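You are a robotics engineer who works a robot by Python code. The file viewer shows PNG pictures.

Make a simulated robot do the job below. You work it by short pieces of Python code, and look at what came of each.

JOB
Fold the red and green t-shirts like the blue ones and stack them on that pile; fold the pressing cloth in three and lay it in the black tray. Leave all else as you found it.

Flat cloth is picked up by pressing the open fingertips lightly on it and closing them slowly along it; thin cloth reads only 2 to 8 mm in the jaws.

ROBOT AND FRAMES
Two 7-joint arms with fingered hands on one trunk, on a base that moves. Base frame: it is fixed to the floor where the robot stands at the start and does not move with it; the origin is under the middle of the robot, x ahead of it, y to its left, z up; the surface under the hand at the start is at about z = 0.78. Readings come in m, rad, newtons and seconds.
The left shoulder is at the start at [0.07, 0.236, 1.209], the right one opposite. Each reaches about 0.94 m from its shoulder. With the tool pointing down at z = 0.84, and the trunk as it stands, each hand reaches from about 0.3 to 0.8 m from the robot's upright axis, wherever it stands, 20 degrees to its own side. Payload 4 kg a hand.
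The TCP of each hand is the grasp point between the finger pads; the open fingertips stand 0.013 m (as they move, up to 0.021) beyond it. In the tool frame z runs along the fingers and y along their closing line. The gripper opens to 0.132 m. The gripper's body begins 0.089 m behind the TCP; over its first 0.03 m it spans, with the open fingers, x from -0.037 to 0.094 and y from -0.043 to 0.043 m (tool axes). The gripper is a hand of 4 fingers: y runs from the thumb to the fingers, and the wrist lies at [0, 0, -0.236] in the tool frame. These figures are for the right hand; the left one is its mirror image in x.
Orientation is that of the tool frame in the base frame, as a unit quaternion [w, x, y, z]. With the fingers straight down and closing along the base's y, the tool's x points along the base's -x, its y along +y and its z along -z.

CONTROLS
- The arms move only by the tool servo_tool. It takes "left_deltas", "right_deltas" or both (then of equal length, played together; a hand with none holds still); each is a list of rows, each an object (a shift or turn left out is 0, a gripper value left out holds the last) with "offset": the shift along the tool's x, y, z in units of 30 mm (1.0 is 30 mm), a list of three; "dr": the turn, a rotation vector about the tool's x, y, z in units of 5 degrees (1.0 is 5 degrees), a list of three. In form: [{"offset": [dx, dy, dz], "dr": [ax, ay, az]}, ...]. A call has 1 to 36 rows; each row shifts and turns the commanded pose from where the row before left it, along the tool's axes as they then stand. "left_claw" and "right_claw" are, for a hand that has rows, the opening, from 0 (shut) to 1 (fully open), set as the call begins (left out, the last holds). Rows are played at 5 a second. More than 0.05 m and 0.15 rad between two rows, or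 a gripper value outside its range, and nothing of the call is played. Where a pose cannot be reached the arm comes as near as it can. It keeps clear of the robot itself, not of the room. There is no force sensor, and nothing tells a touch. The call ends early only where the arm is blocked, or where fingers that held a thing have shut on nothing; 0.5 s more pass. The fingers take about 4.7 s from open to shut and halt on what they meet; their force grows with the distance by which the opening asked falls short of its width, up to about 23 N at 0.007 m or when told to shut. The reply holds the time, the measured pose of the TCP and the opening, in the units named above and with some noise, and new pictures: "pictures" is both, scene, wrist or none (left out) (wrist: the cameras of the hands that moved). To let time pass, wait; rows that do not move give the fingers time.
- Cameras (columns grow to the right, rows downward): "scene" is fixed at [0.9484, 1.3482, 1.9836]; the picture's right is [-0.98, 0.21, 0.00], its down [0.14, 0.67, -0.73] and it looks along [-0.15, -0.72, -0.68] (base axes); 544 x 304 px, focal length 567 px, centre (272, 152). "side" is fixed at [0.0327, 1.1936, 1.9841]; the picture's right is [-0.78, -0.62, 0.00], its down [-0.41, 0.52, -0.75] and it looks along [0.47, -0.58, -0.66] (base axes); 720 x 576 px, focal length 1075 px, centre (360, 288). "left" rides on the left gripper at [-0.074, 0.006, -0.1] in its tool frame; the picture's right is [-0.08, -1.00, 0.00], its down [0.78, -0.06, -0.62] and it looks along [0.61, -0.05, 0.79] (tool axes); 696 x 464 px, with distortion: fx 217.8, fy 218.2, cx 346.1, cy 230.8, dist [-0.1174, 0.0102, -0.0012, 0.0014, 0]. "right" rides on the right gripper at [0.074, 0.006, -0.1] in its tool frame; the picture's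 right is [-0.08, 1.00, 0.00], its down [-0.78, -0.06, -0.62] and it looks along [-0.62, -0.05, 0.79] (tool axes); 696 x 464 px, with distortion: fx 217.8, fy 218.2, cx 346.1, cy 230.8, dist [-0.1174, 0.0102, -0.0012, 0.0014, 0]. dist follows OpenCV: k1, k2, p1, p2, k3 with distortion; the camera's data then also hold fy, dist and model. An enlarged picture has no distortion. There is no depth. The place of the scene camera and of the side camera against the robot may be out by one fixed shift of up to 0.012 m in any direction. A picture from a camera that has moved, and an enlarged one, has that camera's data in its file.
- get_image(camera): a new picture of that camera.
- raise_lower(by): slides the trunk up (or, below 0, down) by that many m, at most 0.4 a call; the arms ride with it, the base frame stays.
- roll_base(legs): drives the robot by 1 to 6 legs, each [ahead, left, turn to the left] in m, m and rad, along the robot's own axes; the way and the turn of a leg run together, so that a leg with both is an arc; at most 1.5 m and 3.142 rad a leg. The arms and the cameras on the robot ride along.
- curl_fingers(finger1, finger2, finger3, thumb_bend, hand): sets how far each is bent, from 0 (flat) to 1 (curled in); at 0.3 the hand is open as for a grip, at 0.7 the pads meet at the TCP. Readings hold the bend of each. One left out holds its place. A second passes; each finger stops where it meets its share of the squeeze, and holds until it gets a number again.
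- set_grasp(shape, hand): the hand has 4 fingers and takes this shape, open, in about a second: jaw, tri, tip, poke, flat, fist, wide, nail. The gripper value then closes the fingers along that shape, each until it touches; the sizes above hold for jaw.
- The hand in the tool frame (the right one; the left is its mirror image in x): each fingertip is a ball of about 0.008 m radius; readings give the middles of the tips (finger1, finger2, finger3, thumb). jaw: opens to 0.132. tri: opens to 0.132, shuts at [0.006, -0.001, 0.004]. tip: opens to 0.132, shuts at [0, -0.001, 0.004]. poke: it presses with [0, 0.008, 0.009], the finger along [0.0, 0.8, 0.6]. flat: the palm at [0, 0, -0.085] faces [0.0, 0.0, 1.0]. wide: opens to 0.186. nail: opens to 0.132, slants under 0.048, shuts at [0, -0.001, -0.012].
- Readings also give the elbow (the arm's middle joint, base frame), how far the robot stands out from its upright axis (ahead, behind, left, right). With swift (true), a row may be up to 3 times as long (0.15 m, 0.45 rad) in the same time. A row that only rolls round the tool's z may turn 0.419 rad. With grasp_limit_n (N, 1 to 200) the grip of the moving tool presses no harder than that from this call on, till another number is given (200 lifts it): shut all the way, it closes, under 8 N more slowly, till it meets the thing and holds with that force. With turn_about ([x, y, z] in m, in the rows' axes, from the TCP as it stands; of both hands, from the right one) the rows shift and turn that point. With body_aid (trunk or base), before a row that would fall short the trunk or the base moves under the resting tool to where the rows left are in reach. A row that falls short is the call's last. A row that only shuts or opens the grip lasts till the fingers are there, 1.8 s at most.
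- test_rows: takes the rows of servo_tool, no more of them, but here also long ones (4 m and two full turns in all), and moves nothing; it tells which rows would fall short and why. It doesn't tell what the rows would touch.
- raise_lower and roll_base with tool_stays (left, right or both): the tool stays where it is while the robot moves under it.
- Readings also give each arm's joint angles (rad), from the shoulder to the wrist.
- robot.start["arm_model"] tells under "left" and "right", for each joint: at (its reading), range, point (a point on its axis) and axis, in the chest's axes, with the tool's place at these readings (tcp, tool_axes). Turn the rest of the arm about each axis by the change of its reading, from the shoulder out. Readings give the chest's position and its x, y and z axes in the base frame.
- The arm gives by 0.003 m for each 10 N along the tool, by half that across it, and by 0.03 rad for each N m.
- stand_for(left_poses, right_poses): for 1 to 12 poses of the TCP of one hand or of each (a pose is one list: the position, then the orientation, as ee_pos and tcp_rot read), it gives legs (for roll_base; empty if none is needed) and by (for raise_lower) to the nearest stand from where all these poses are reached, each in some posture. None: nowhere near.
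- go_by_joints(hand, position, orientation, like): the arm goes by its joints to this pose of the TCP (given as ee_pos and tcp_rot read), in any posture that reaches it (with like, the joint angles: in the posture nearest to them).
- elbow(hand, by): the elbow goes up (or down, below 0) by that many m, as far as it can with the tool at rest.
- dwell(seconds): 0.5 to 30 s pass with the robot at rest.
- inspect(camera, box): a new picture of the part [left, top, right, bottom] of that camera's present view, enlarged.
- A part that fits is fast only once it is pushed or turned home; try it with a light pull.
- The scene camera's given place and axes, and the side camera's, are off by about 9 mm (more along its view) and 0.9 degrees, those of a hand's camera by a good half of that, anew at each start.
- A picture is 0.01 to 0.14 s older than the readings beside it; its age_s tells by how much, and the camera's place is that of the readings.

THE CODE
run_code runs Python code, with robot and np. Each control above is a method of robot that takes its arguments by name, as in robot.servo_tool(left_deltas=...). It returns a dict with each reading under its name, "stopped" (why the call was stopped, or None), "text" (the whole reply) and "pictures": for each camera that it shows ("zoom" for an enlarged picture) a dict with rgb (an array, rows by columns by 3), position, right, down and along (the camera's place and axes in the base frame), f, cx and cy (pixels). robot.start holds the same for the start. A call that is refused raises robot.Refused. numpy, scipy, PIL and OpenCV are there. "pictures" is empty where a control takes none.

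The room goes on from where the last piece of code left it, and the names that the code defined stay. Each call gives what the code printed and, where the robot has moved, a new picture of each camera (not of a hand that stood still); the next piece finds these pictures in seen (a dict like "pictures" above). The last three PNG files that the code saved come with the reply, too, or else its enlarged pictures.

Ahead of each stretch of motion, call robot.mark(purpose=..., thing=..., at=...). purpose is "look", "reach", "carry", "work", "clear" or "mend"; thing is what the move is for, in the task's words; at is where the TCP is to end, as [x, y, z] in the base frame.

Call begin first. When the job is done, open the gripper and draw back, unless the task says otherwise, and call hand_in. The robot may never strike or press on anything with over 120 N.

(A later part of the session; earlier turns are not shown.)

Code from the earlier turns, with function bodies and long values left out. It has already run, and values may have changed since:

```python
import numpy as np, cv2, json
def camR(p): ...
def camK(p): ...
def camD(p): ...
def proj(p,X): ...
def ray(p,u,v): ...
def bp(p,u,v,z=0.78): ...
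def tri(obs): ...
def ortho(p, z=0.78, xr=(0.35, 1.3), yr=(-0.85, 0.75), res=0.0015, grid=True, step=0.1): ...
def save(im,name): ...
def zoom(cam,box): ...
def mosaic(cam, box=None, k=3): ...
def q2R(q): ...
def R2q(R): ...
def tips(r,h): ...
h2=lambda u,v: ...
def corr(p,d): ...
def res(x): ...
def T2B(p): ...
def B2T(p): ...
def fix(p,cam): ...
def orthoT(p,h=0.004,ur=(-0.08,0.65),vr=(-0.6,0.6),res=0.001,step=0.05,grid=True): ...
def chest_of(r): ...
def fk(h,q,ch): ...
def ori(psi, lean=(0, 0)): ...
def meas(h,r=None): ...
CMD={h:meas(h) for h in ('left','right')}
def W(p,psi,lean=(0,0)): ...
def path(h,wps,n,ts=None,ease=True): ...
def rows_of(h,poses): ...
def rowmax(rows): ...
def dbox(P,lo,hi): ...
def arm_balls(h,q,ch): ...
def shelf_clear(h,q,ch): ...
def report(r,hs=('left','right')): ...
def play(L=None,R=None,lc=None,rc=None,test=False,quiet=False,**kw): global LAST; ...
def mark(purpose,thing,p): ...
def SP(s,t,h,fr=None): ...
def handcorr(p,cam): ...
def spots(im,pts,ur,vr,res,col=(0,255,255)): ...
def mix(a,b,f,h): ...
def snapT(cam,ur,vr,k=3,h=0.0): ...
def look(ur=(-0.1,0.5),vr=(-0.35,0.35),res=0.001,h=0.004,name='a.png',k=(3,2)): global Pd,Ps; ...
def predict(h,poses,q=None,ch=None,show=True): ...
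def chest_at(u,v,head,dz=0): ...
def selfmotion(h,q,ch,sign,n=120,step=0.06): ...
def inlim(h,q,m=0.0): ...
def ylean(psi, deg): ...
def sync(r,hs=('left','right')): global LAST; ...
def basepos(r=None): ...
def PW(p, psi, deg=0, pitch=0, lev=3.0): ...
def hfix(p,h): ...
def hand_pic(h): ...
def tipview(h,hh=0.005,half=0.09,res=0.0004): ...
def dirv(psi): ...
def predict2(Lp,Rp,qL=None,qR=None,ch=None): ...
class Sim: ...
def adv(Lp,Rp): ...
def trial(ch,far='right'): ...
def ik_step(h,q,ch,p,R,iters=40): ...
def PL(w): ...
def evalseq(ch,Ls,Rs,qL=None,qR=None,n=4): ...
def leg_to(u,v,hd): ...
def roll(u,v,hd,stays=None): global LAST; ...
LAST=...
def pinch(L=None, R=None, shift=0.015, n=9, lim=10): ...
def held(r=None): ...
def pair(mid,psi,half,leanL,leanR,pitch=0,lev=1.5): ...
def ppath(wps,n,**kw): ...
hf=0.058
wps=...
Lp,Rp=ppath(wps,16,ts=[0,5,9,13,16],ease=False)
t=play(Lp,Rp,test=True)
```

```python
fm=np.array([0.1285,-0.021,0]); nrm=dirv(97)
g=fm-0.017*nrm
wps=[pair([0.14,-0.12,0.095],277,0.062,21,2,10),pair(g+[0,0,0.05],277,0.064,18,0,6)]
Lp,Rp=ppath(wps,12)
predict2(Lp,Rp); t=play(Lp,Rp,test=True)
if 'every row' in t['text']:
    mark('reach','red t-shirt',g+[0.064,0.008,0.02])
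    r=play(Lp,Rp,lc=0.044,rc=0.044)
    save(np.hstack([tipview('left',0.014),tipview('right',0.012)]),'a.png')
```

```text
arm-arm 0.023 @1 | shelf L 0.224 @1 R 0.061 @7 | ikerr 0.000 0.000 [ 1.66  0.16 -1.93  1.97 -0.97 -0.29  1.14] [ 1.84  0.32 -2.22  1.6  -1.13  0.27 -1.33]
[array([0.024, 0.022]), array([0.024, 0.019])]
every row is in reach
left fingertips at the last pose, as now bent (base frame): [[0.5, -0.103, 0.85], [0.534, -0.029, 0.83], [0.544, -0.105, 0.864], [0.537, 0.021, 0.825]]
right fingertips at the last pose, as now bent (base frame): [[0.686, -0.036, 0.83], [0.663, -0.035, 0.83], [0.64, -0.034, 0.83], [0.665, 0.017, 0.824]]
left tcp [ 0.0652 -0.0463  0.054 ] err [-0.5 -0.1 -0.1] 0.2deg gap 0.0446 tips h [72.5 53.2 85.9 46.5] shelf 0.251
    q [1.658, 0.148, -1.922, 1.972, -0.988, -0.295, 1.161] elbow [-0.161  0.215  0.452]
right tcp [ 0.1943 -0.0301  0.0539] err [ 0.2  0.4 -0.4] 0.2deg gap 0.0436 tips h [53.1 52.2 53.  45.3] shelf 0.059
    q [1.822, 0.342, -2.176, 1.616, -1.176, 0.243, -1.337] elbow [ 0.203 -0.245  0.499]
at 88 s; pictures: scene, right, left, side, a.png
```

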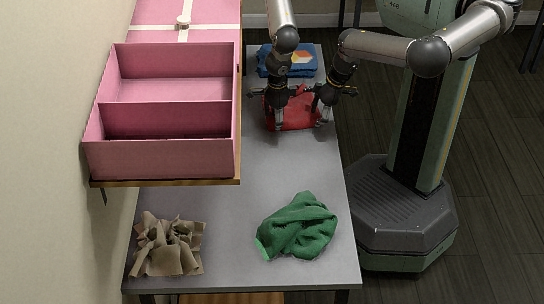

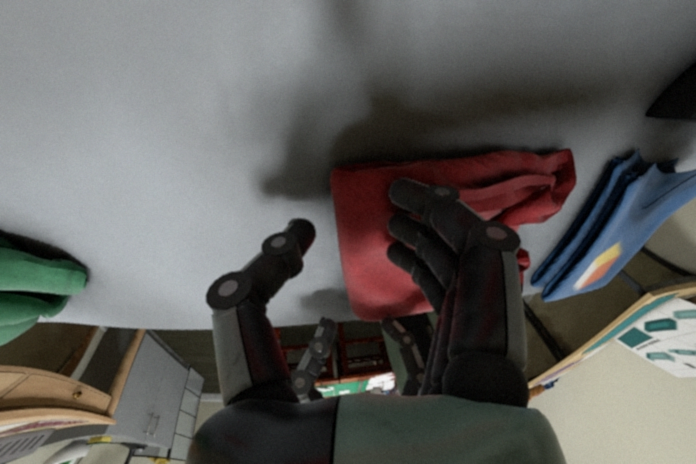

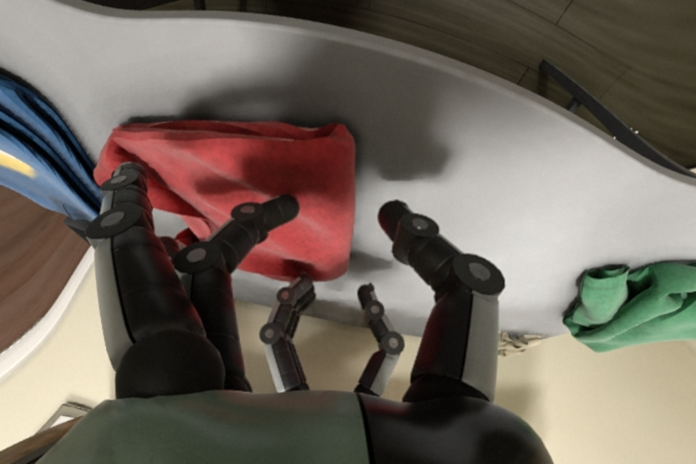

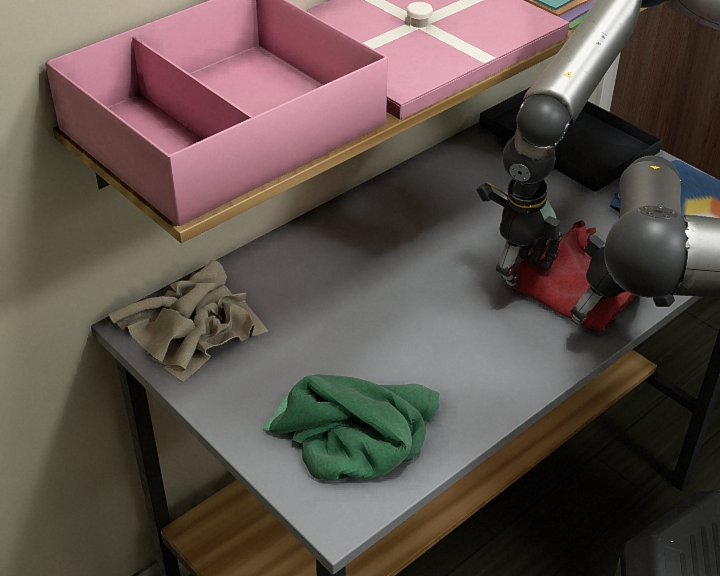

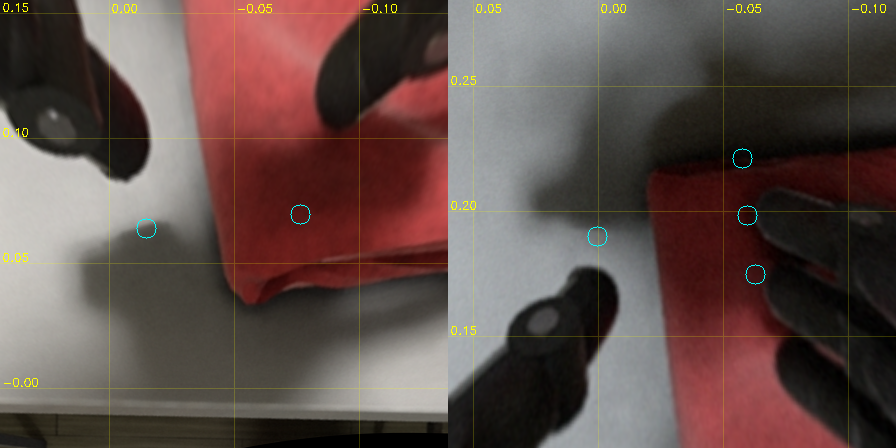

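```python
gl=g-0.064*dirv(7)-0.013*nrm+[0,0,0.0155]; gr=g+0.063*dirv(7)-0.010*nrm+[0,0,0.013]
r=play(path('left',[PW(gl+[0,0,0.015],277,18,lev=7),PW(gl,277,18,lev=7)],7),path('right',[PW(gr+[0,0,0.015],277,0,lev=7),PW(gr,277,0,lev=7)],7))
a=zoom('left',[250,140,450,273]); b=zoom('right',[250,150,450,283])
```

```text
left tcp [ 0.0673 -0.059   0.0232] err [-0.1  0.2  3.6] 0.2deg gap 0.0448 tips h [40.5 22.1 54.1 16.9] shelf 0.254
    q [1.606, 0.089, -1.974, 1.918, -0.948, -0.349, 1.15] elbow [-0.147  0.2    0.432]
right tcp [ 0.1947 -0.0403  0.0203] err [0.4 0.3 3. ] 0.4deg gap 0.044 tips h [19.3 19.2 19.1 11.9] shelf 0.049
    q [1.761, 0.356, -2.203, 1.609, -1.129, 0.183, -1.344] elbow [ 0.207 -0.247  0.478]
at 90 s; pictures: scene, right, left, side, 227_zoom.png, 228_zoom.png
```

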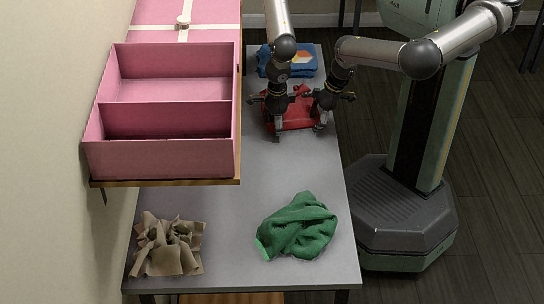

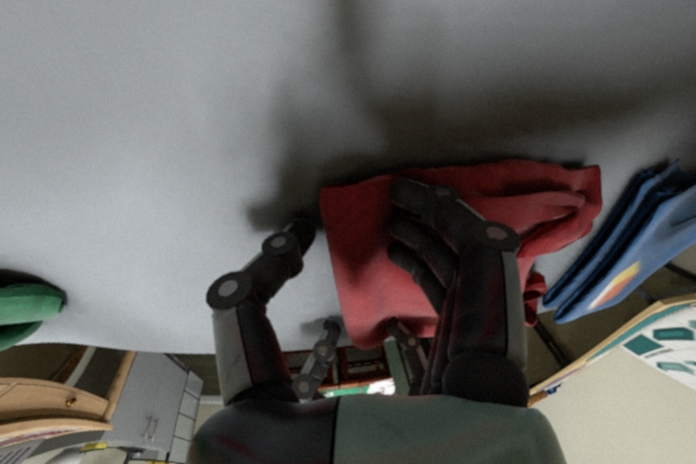

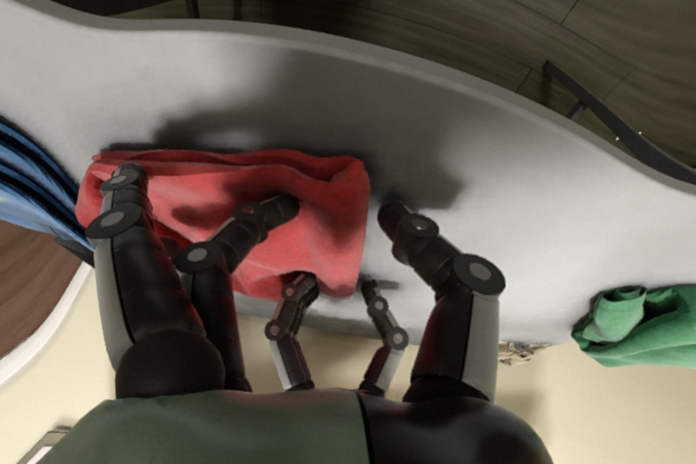

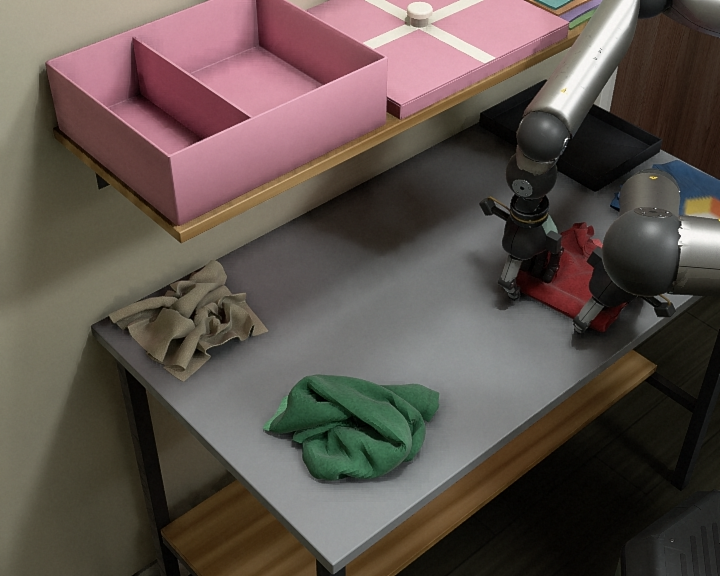

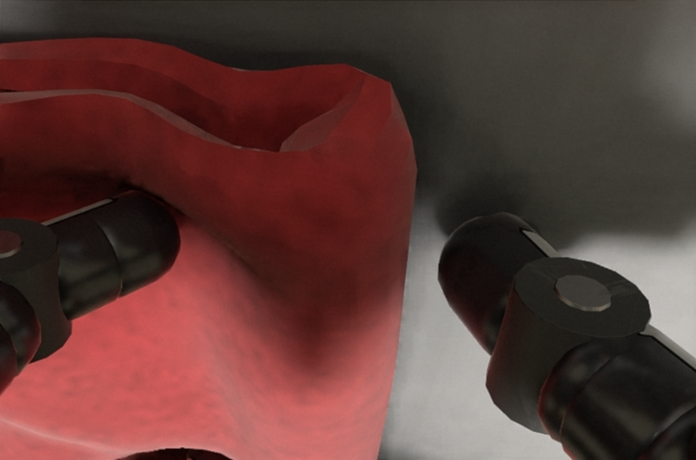

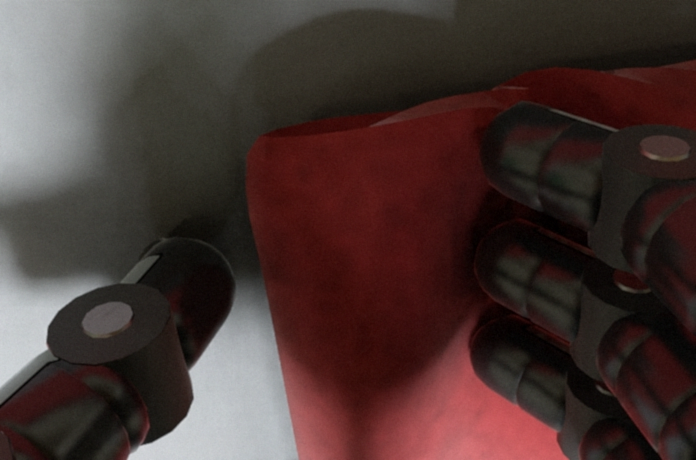

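```python
r=pinch((gl+[0,0,0.0005],277,18,9),(gr+[0,0,0.001],277,0,8),shift=0.014,n=10,lim=12)
a=zoom('left',[250,140,450,273]); b=zoom('right',[250,150,450,283]); c=zoom('side',[480,230,640,358])
```

```text
left tcp [ 0.0692 -0.0739  0.0224] err [ 0.1 -0.9  2.3] 0.3deg gap 0.011 tips h [36.4 20.4 50.8 18.3] shelf 0.254
    q [1.588, 0.089, -1.962, 1.915, -0.922, -0.346, 1.136] elbow [-0.147  0.2    0.425]
right tcp [ 0.1962 -0.0545  0.0218] err [ 0.2 -0.1  3.5] 0.3deg gap 0.0026 tips h [16.7 18.3 18.2 15.9] shelf 0.047
    q [1.77, 0.38, -2.208, 1.637, -1.14, 0.18, -1.346] elbow [ 0.211 -0.255  0.479]
left tip-thumb 0.0242 [[0.0, 0.0115, 0.004], [0.0006, -0.0126, 0.0025]]
right tip-thumb 0.0257 [[0.0005, 0.0144, 0.0056], [0.001, -0.0113, 0.0043]]
at 94 s; pictures: scene, right, left, side, 231_zoom.png, 232_zoom.png, 233_zoom.png
```

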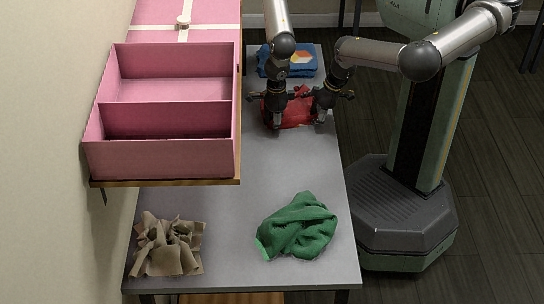

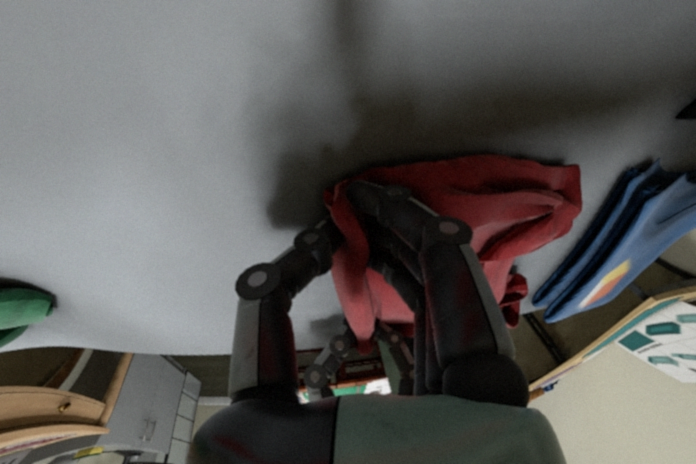

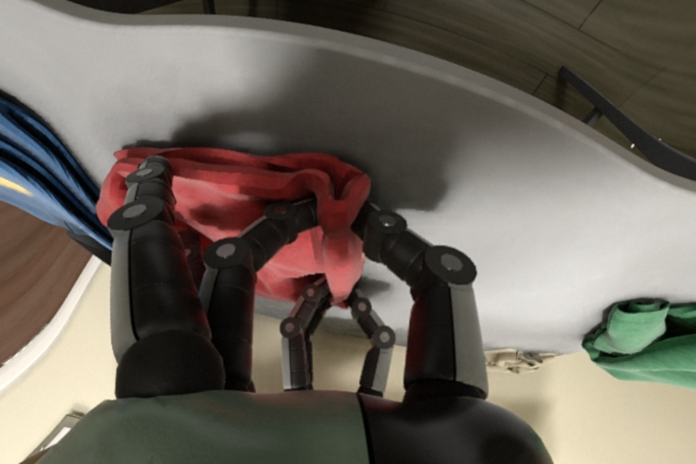

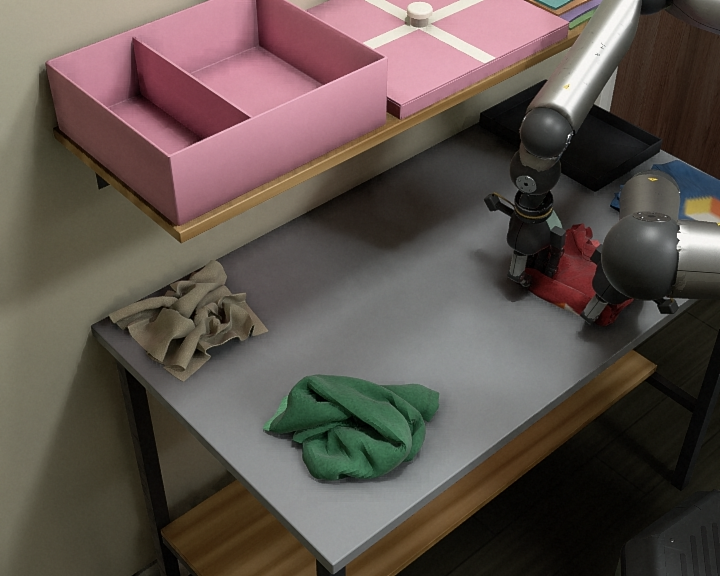

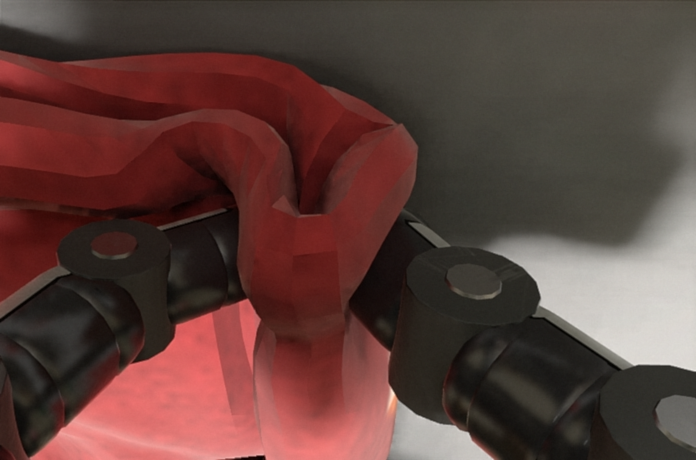

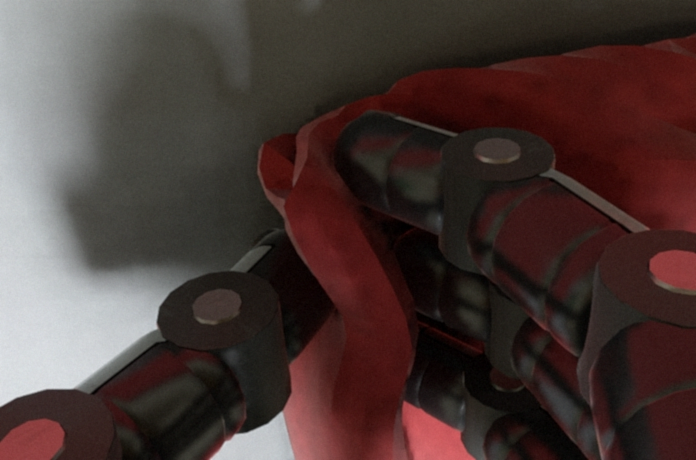

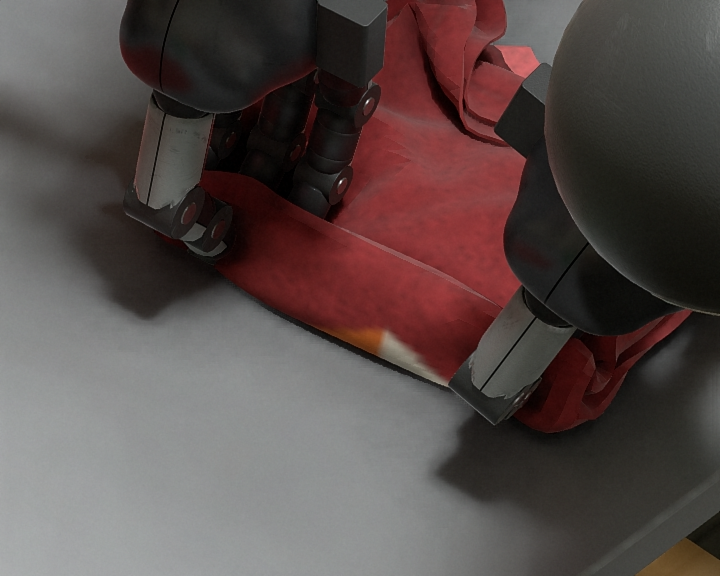

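```python
def cur_mid():
    return (B2T(CMD['left'][0]+CMD['left'][1]@np.array([0,-0.001,0.0042]))+B2T(CMD['right'][0]+CMD['right'][1]@np.array([0,-0.001,0.0042])))/2
print(cur_mid(),np.linalg.norm(CMD['left'][0]-CMD['right'][0]))
hf=0.0645
def lift_wps(): return [pair([0.136,-0.105,0.085],277,hf,18,0,5),pair([0.132,-0.165,0.17],275,hf,19,3,-5),pair([0.10,-0.165,0.245],258,hf,16,-2,-20),pair([0.07,-0.10,0.27],225,hf,11,-8,-35)]
def lay_wps(top,vc=-0.405,uf=0.0): return [pair([0.20+uf,vc,top+0.225],181,hf,10,-8,-40),pair([0.265+uf,vc,top+0.205],180,hf,10,-8,-42),pair([0.245+uf,vc,top+0.172],180,hf,10,-8,-42),pair([0.16+uf,vc,top+0.09],180,hf,9,-7,-40),pair([0.075+uf,vc,top+0.03],180,hf,8,-6,-35)]
with Sim():
    Lp,Rp=ppath(lift_wps(),22); qL,qR=predict2(Lp,Rp); play(Lp,Rp,test=True)
    for b in [(-0.38,-0.33,5),(-0.38,-0.36,3),(-0.35,-0.36,0)]:
        ch=chest_at(*b); CMD['left']=fk('left',qL,ch)[:2]; CMD['right']=fk('right',qR,ch)[:2]; print(b,cur_mid())
        Lp2,Rp2=ppath(lay_wps(0.04),30); predict2(Lp2,Rp2,qL,qR,ch)
```

```text
[ 0.1332 -0.0632  0.015 ] 0.1283761217491071
arm-arm 0.021 @10 | shelf L 0.203 @10 R 0.024 @12 | ikerr 0.000 0.141 [ 2.4  -0.06 -1.7   2.32 -1.23 -0.01  0.98] [ 2.43  1.15 -1.89  2.49 -1.28 -0.02  0.05]
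[array([0.025, 0.083]), array([0.025, 0.091])]
left hand would fall short: row 14, 15, 16, 17, 18, 19, 20, 21, 22 (row 14: the arm would meet the robot's body; short by 0.004 m and 0.017 rad; another posture of the arm reaches the last pose; with body_aid the robot looks for a place from which the rows are in reach)
right hand would fall short: row 16, 17, 18, 19, 20, 21 (row 16: joint 4 at its end (1 is at the shoulder); short by 0.008 m and 0.087 rad; the last pose is in reach with the trunk moved by -0.2 m; with body_aid the robot looks for a place from which the rows are in reach)
left fingertips at the last pose, as now bent (base frame): [[0.43, -0.033, 1.001], [0.484, -0.013, 1.041], [0.457, -0.069, 1.009], [0.498, 0.001, 1.054]]
right fingertips at the last pose, as now bent (base frame): [[0.577, -0.131, 1.039], [0.558, -0.116, 1.039], [0.547, -0.096, 1.044], [0.575, -0.106, 1.053]]
(-0.38, -0.33, 5) [ 0.0625 -0.4417  0.3007]
arm-arm 0.012 @30 | shelf L 0.060 @15 R 0.061 @12 | ikerr 0.000 0.000 [ 1.89 -0.08 -2.17  2.11 -1.02 -0.59  0.52] [ 1.79  0.67 -2.22  2.45 -1.11 -0.86  0.21]
(-0.38, -0.36, 3) [ 0.0583 -0.487   0.3007]
arm-arm 0.012 @30 | shelf L 0.060 @15 R 0.061 @14 | ikerr 0.000 0.000 [ 1.88  0.04 -2.19  2.2  -1.04 -0.65  0.5 ] [ 1.8   0.48 -2.2   2.39 -1.15 -0.81  0.35]
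(-0.35, -0.36, 0) [ 0.0811 -0.5098  0.3007]
arm-arm 0.012 @30 | shelf L 0.060 @15 R 0.060 @14 | ikerr 0.000 0.003 [ 1.88  0.01 -2.2   2.3  -1.16 -0.69  0.73] [ 1.79  0.36 -2.19  2.43 -1.23 -0.83  0.49]
at 97 s; pictures: scene, side
```

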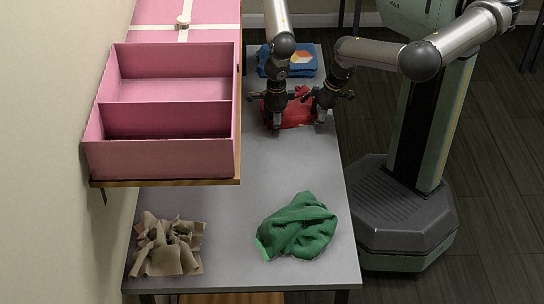

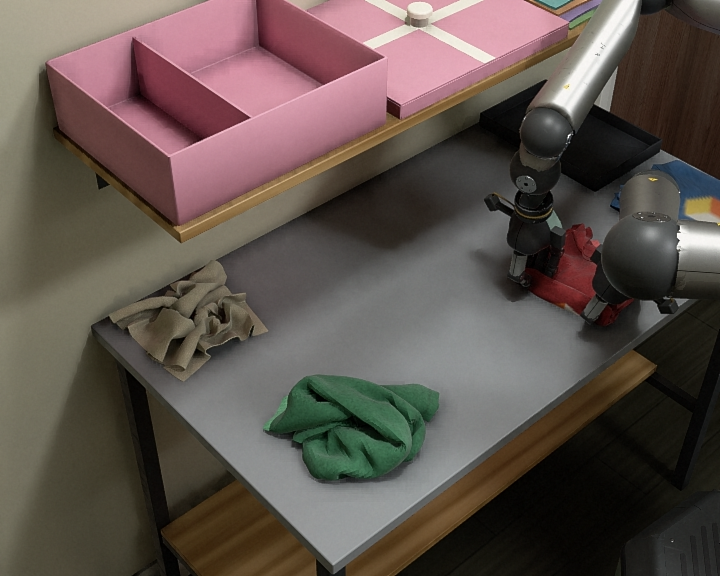

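```python
def lift_wps(): return [pair([0.136,-0.10,0.085],277,hf,18,0,5),pair([0.132,-0.125,0.17],272,hf,19,1,0),pair([0.118,-0.085,0.24],252,hf,17,-2,-8),pair([0.105,-0.02,0.275],228,hf,13,-6,-18)]
def lay_wps(top,vc=-0.405,uf=0.0): return [pair([0.20+uf,vc,top+0.225],181,hf,10,-9,-40),pair([0.265+uf,vc,top+0.205],180,hf,10,-9,-42),pair([0.245+uf,vc,top+0.172],180,hf,10,-9,-42),pair([0.16+uf,vc,top+0.09],180,hf,10,-9,-38),pair([0.075+uf,vc,top+0.03],180,hf,10,-9,-32)]
with Sim():
    Lp,Rp=ppath(lift_wps(),22); qL,qR=predict2(Lp,Rp); play(Lp,Rp,test=True)
    for b in [(-0.46,-0.36,2),(-0.44,-0.38,2)]:
        ch=chest_at(*b); CMD['left']=fk('left',qL,ch)[:2]; CMD['right']=fk('right',qR,ch)[:2]; print(b,cur_mid())
        Lp2,Rp2=ppath(lay_wps(0.04),30); predict2(Lp2,Rp2,qL,qR,ch)
```

```text
arm-arm 0.026 @13 | shelf L 0.202 @11 R 0.016 @14 | ikerr 0.000 0.000 [ 2.12  0.3  -1.67  2.09 -1.26  0.13  0.44] [ 2.27  0.79 -1.91  2.23 -1.23  0.24 -0.23]
[array([0.021, 0.073]), array([0.021, 0.077])]
every row is in reach
left fingertips at the last pose, as now bent (base frame): [[0.467, 0.032, 1.026], [0.528, 0.058, 1.049], [0.495, -0.003, 1.036], [0.544, 0.073, 1.056]]
right fingertips at the last pose, as now bent (base frame): [[0.627, -0.056, 1.046], [0.607, -0.043, 1.048], [0.596, -0.023, 1.051], [0.626, -0.029, 1.056]]
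(-0.46, -0.36, 2) [ 0.0102 -0.4363  0.2758]
arm-arm 0.019 @11 | shelf L 0.060 @15 R 0.061 @15 | ikerr 0.000 0.000 [ 1.75  0.28 -2.06  1.98 -0.95 -0.55  0.05] [ 1.79  0.62 -2.15  2.15 -0.88 -0.6  -0.12]
(-0.44, -0.38, 2) [ 0.0302 -0.4563  0.2758]
arm-arm 0.020 @11 | shelf L 0.060 @15 R 0.060 @14 | ikerr 0.000 0.000 [ 1.75  0.34 -2.07  2.07 -0.97 -0.59  0.07] [ 1.8   0.55 -2.15  2.19 -0.93 -0.63  0.01]
at 97 s; pictures: scene, side
```

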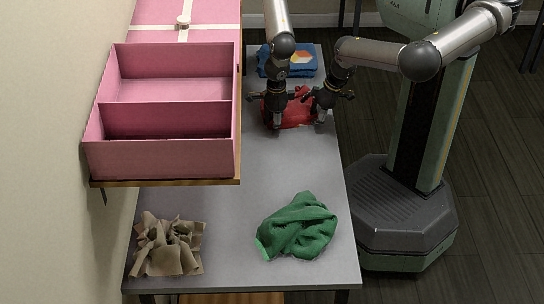

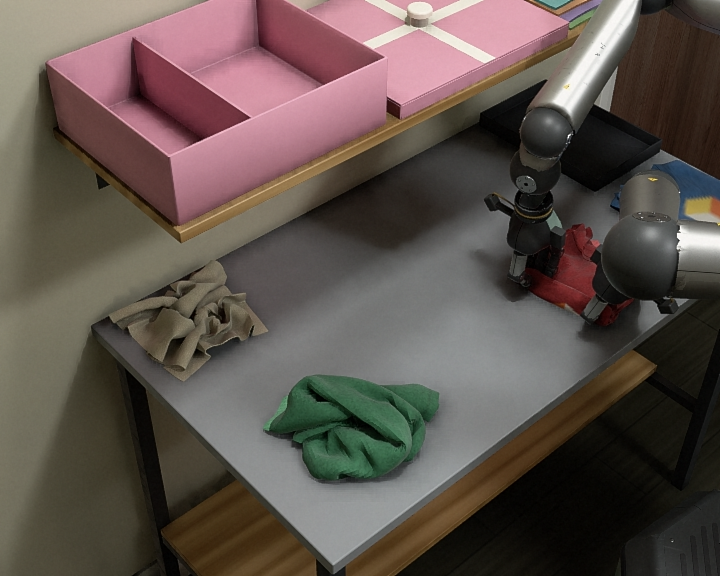

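```python
wps=[pair([0.134,-0.10,0.085],277,hf,18,0,5),pair([0.118,-0.12,0.17],272,hf,19,1,0),pair([0.096,-0.08,0.24],252,hf,17,-2,-8),pair([0.095,-0.015,0.28],228,hf,13,-6,-18)]
Lp,Rp=ppath(wps,24); predict2(Lp,Rp); t=play(Lp,Rp,test=True)
if 'every row' in t['text']:
    mark('carry','red t-shirt',[0.075,-0.405,0.07])
    r=play(Lp,Rp); held()
    a=zoom('scene',[220,30,380,150]); b=zoom('side',[480,120,720,340])
```

```text
arm-arm 0.025 @14 | shelf L 0.217 @10 R 0.035 @14 | ikerr 0.000 0.000 [ 2.13  0.34 -1.67  2.12 -1.26  0.14  0.44] [ 2.27  0.76 -1.88  2.23 -1.24  0.25 -0.2 ]
[array([0.019, 0.067]), array([0.019, 0.07 ])]
every row is in reach
left fingertips at the last pose, as now bent (base frame): [[0.458, 0.039, 1.032], [0.519, 0.064, 1.054], [0.486, 0.004, 1.041], [0.535, 0.08, 1.062]]
right fingertips at the last pose, as now bent (base frame): [[0.618, -0.05, 1.051], [0.598, -0.037, 1.052], [0.586, -0.017, 1.056], [0.617, -0.023, 1.06]]
left tcp [0.0452 0.0276 0.2833] err [ 0.2  0.5 -0.3] 0.1deg gap 0.0104 tips h [253.5 277.1 263.7 284. ] shelf 0.238
    q [2.218, 0.321, -1.751, 2.138, -1.169, 0.171, 0.476] elbow [-0.255  0.212  0.632]
right tcp [ 0.1414 -0.0598  0.2835] err [-0.4  0.2 -0.2] 0.5deg gap 0.0016 tips h [274.1 274.1 278.8 283.4] shelf 0.088
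    q [2.299, 0.771, -1.906, 2.251, -1.213, 0.258, -0.19] elbow [ 0.192 -0.422  0.604]
left tip-thumb 0.0229 [[-0.0001, 0.0101, 0.0036], [-0.0003, -0.0128, 0.003]]
right tip-thumb 0.0255 [[0.0005, 0.0144, 0.0056], [-0.0003, -0.011, 0.0034]]
at 103 s; pictures: scene, right, left, side, 241_zoom.png, 242_zoom.png
```

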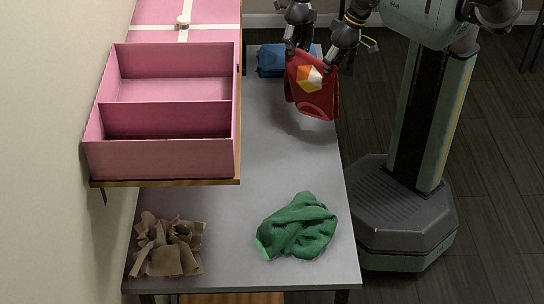

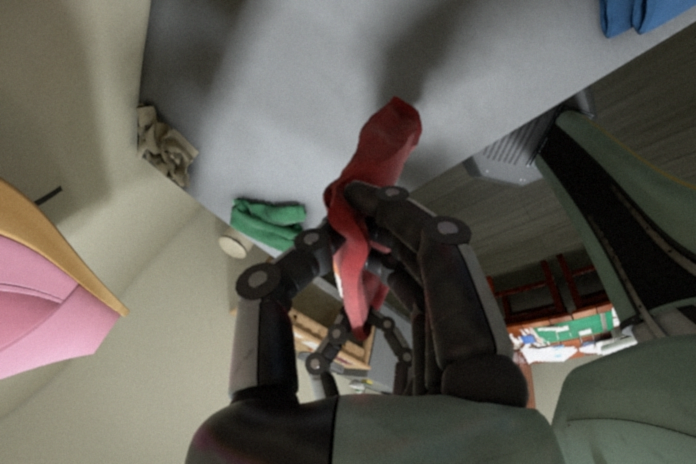

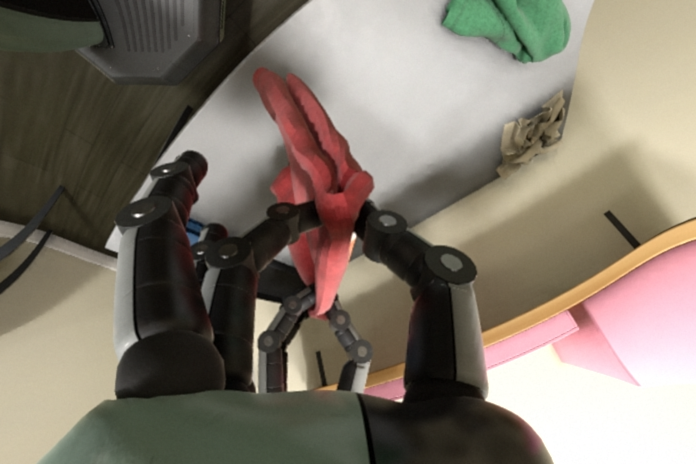

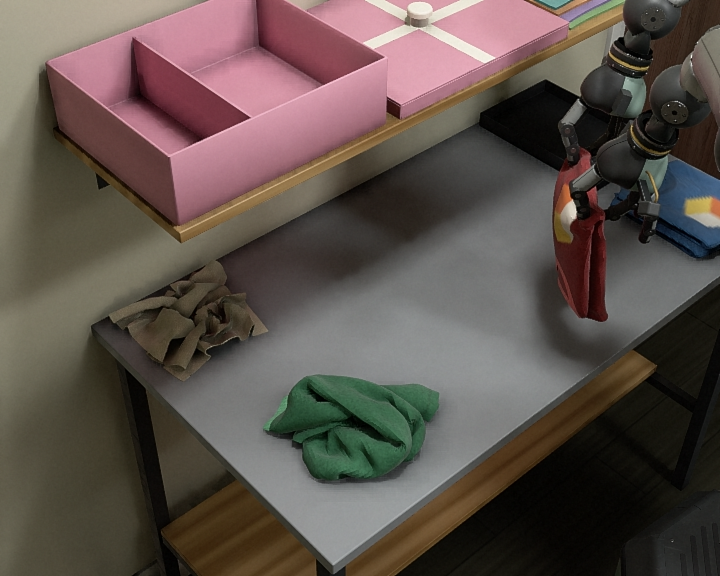

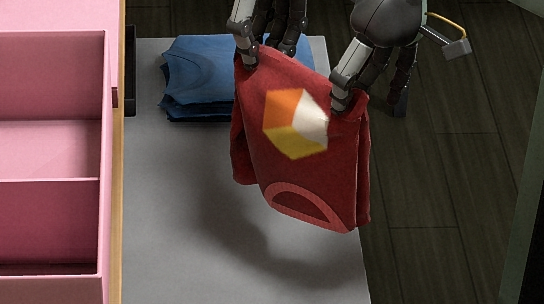

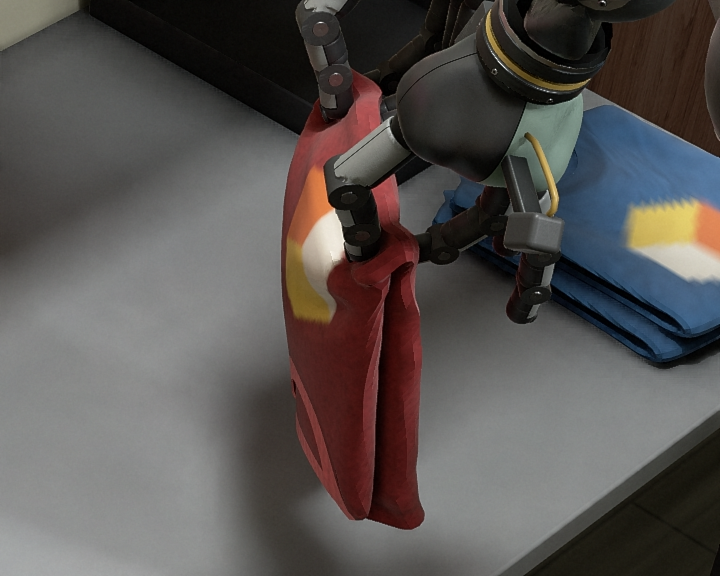

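```python
print(basepos(),cur_mid(),LAST['clock'])
for u1,u2 in [((345,232),(358,520)),((370,224),(420,527))]:
    X,e=tri([(fix(a,'scene'),*u1),(fix(b,'side'),*u2)]); print(B2T(X),e)
mark('carry','red t-shirt',[0.075,-0.405,0.07])
r=roll(-0.45,-0.37,2); held(); print(cur_mid())
a=zoom('scene',[230,0,390,90])
```

```text
[-0.3164 -0.2529 40.1697] [ 0.095 -0.015  0.28 ] 102.6
[0.0348 0.0244 0.0883] [np.float64(8.516997249804426e-05), np.float64(8.516997249778346e-05)]
[0.0036 0.0097 0.0919] [np.float64(0.0031198143172357627), np.float64(0.003119814317235696)]
base [-0.4504 -0.3667  1.3232]
left tcp [ 0.0029 -0.3771  0.2839] err [0. 0. 0.] 0.0deg gap 0.0102 tips h [254.1 277.7 264.4 284.1] shelf 0.282
    q [2.218, 0.321, -1.749, 2.136, -1.171, 0.173, 0.478] elbow [-0.115 -0.045  0.633]
right tcp [ 0.0235 -0.5052  0.2839] err [0. 0. 0.] 0.0deg gap 0.0012 tips h [274.5 274.5 279.2 282.8] shelf 0.256
    q [2.299, 0.773, -1.906, 2.251, -1.213, 0.258, -0.192] elbow [-0.163 -0.819  0.604]
left tip-thumb 0.0214 [[-0.0001, 0.0101, 0.0036], [-0.0004, -0.0113, 0.0031]]
right tip-thumb 0.0253 [[0.0005, 0.0144, 0.0056], [-0.0003, -0.0109, 0.0044]]
[ 0.0153 -0.441   0.2802]
at 105 s; pictures: scene, right, left, side, 245_zoom.png
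```

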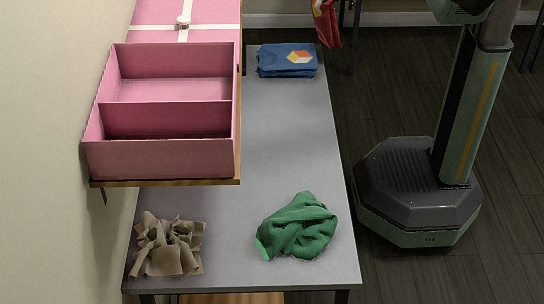

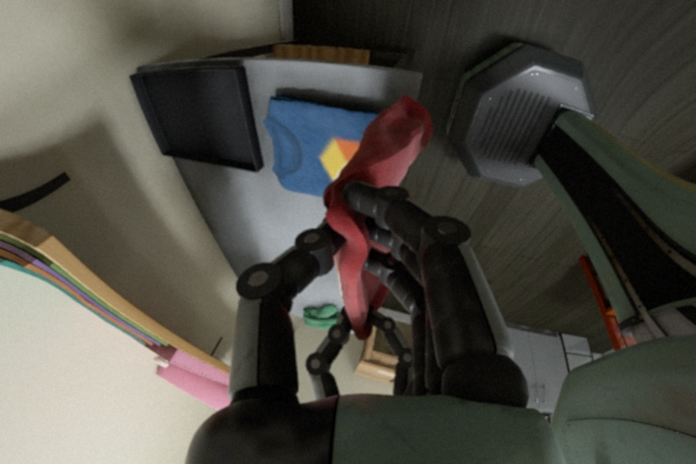

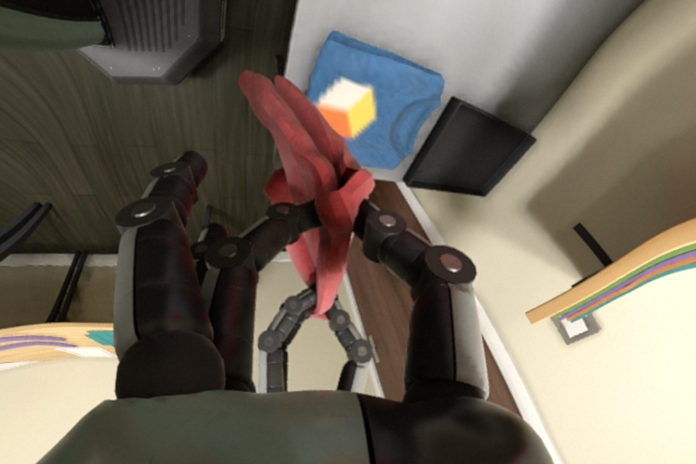

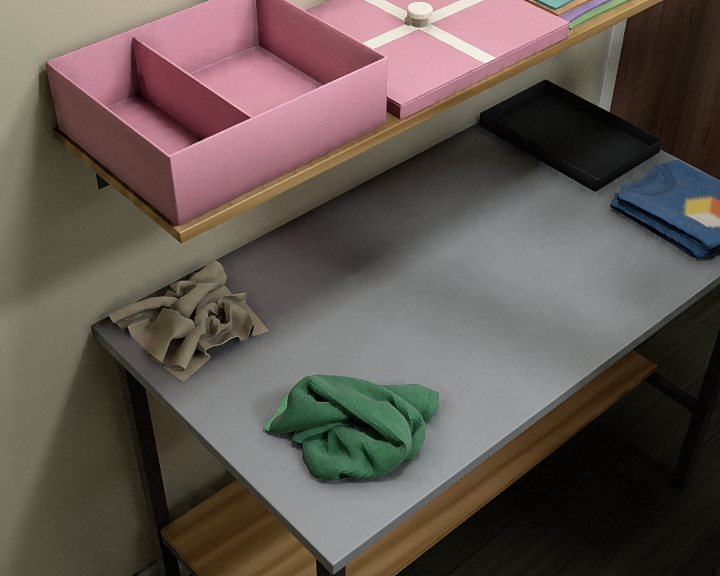

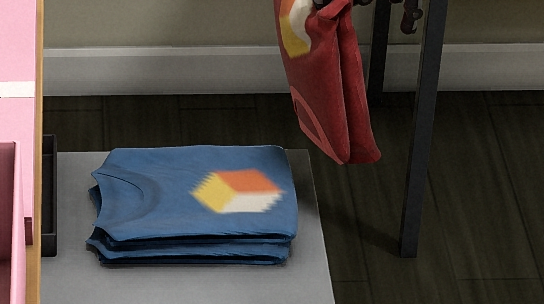

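```python
kw=dict(ur=(-0.03,0.62),vr=(-0.6,-0.25),res=0.001)
save(np.hstack([orthoT(hand_pic('left'),0.04,**kw),orthoT(hand_pic('right'),0.04,**kw)]),'a.png')
wps=[pair([0.15,-0.415,0.275],183,hf,11,-8,-36),pair([0.275,-0.405,0.252],180,hf,10,-9,-48)]
Lp,Rp=ppath(wps,16); predict2(Lp,Rp); t=play(Lp,Rp,test=True)
if 'every row' in t['text']:
    r=play(Lp,Rp); held()
    a=zoom('scene',[225,0,345,90]); b=zoom('side',[560,60,720,270]); save(a['rgb'],'b.png'); save(b['rgb'],'c.png')
```

```text
arm-arm 0.016 @16 | shelf L 0.059 @16 R 0.059 @16 | ikerr 0.000 0.000 [ 2.02  0.26 -2.07  1.61 -0.84 -0.34 -0.18] [ 2.01  0.51 -2.05  1.74 -0.87 -0.39 -0.31]
[array([0.02 , 0.043]), array([0.018, 0.049])]
every row is in reach
left fingertips at the last pose, as now bent (base frame): [[0.642, -0.306, 0.97], [0.686, -0.328, 1.022], [0.635, -0.351, 0.977], [0.701, -0.327, 1.038]]
right fingertips at the last pose, as now bent (base frame): [[0.667, -0.477, 1.022], [0.664, -0.452, 1.018], [0.673, -0.431, 1.027], [0.679, -0.457, 1.036]]
left tcp [ 0.2715 -0.3397  0.2534] err [ 0.2  0.5 -0.7] 0.3deg gap 0.01 tips h [191.8 243.7 199.6 259.3] shelf 0.062
    q [2.028, 0.258, -2.061, 1.628, -0.86, -0.344, -0.162] elbow [-0.075 -0.062  0.57 ]
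right tcp [ 0.2723 -0.469   0.254 ] err [ 1.   0.8 -0.1] 0.4deg gap 0.0012 tips h [243.3 239.8 248.4 259.5] shelf 0.061
    q [2.019, 0.522, -2.04, 1.759, -0.881, -0.398, -0.298] elbow [-0.082 -0.745  0.555]
left tip-thumb 0.0214 [[-0.0001, 0.0101, 0.0036], [-0.0004, -0.0113, 0.0031]]
right tip-thumb 0.0257 [[0.0005, 0.0144, 0.0056], [-0.0004, -0.0112, 0.0038]]
at 112 s; pictures: scene, right, left, side, a.png, b.png, c.png
```

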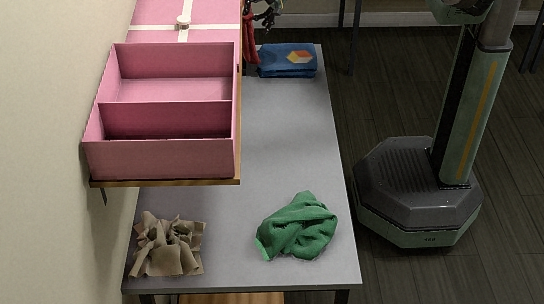

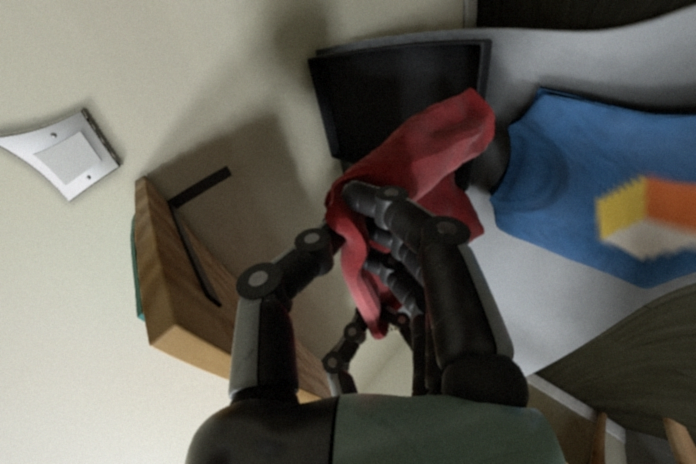

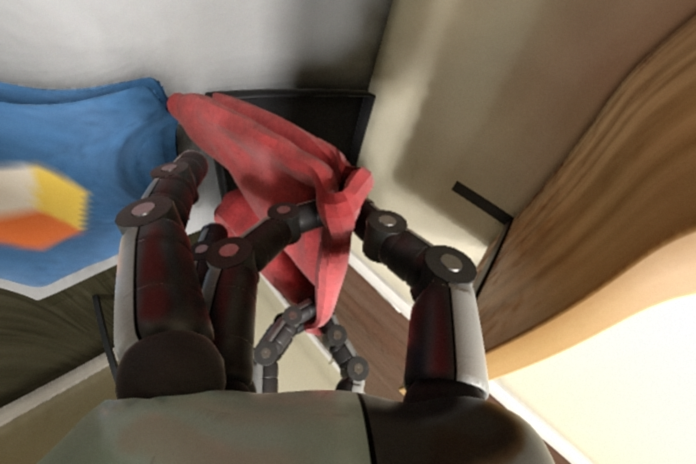

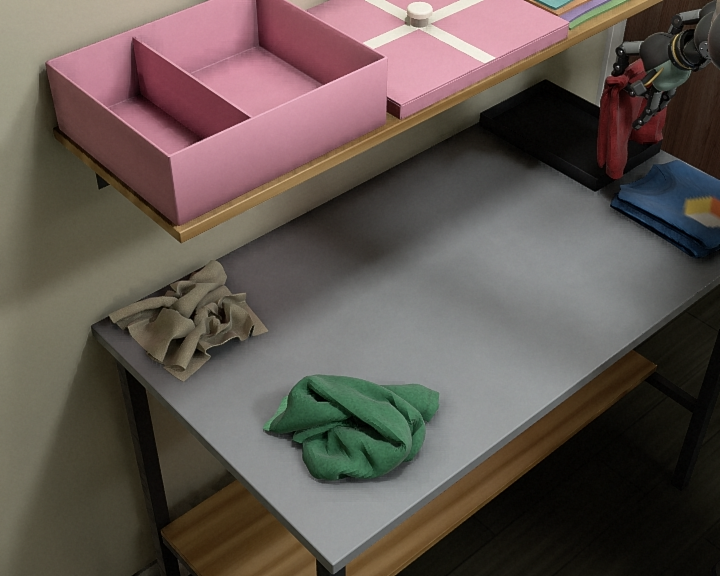

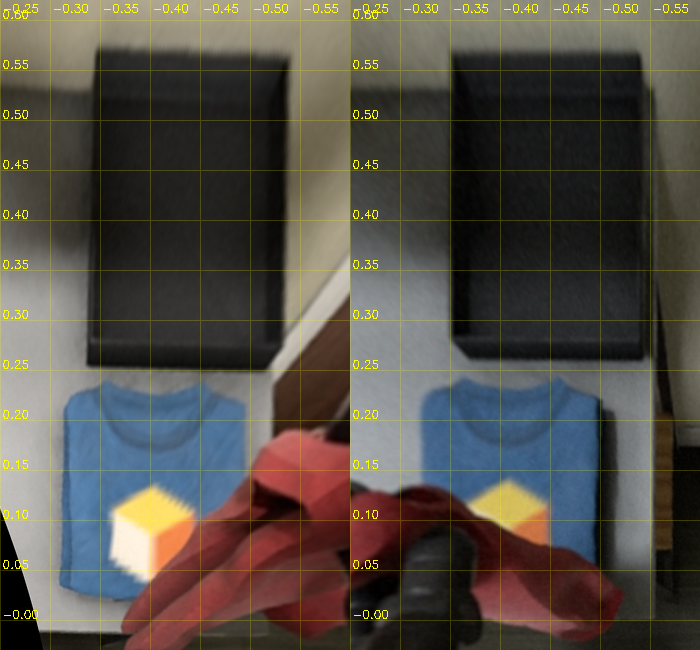

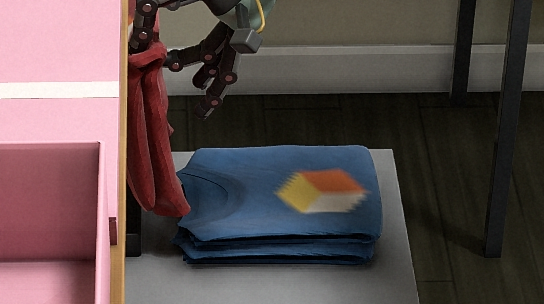

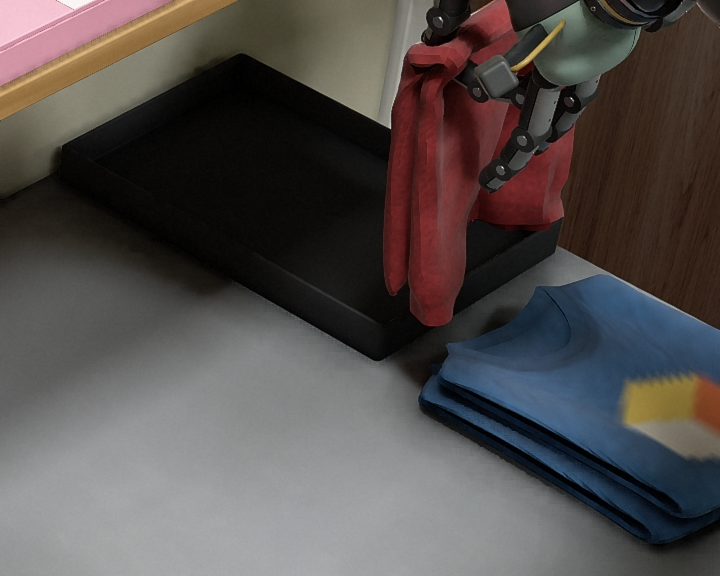

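```python
wps=[pair([0.255,-0.405,0.226],180,hf,10,-9,-48),pair([0.215,-0.405,0.205],180,hf,10,-9,-48),pair([0.175,-0.405,0.172],180,hf,10,-9,-46)]
Lp,Rp=ppath(wps,10); predict2(Lp,Rp)
r=play(Lp,Rp); held()
a=zoom('scene',[225,10,345,90]); b=zoom('side',[580,100,720,270])
```

```text
arm-arm 0.016 @5 | shelf L 0.062 @1 R 0.062 @1 | ikerr 0.000 0.000 [ 1.96  0.28 -2.1   1.94 -0.92 -0.58  0.06] [ 1.94  0.57 -2.1   2.07 -0.91 -0.63 -0.1 ]
left tcp [ 0.1714 -0.3398  0.174 ] err [ 0.   0.3 -0.3] 0.2deg gap 0.01 tips h [114.  164.5 122.  179.5] shelf 0.180
    q [1.97, 0.272, -2.112, 1.944, -0.916, -0.576, 0.079] elbow [-0.068 -0.057  0.551]
right tcp [ 0.172  -0.4693  0.174 ] err [ 0.6  0.6 -0.3] 0.2deg gap 0.0012 tips h [163.2 160.  168.5 179.2] shelf 0.179
    q [1.944, 0.569, -2.1, 2.073, -0.922, -0.642, -0.096] elbow [-0.08 -0.76  0.53]
left tip-thumb 0.0214 [[-0.0001, 0.0101, 0.0036], [-0.0004, -0.0113, 0.0031]]
right tip-thumb 0.0257 [[0.0005, 0.0144, 0.0056], [-0.0004, -0.0112, 0.0038]]
at 116 s; pictures: scene, right, left, side, 255_zoom.png, 256_zoom.png
```

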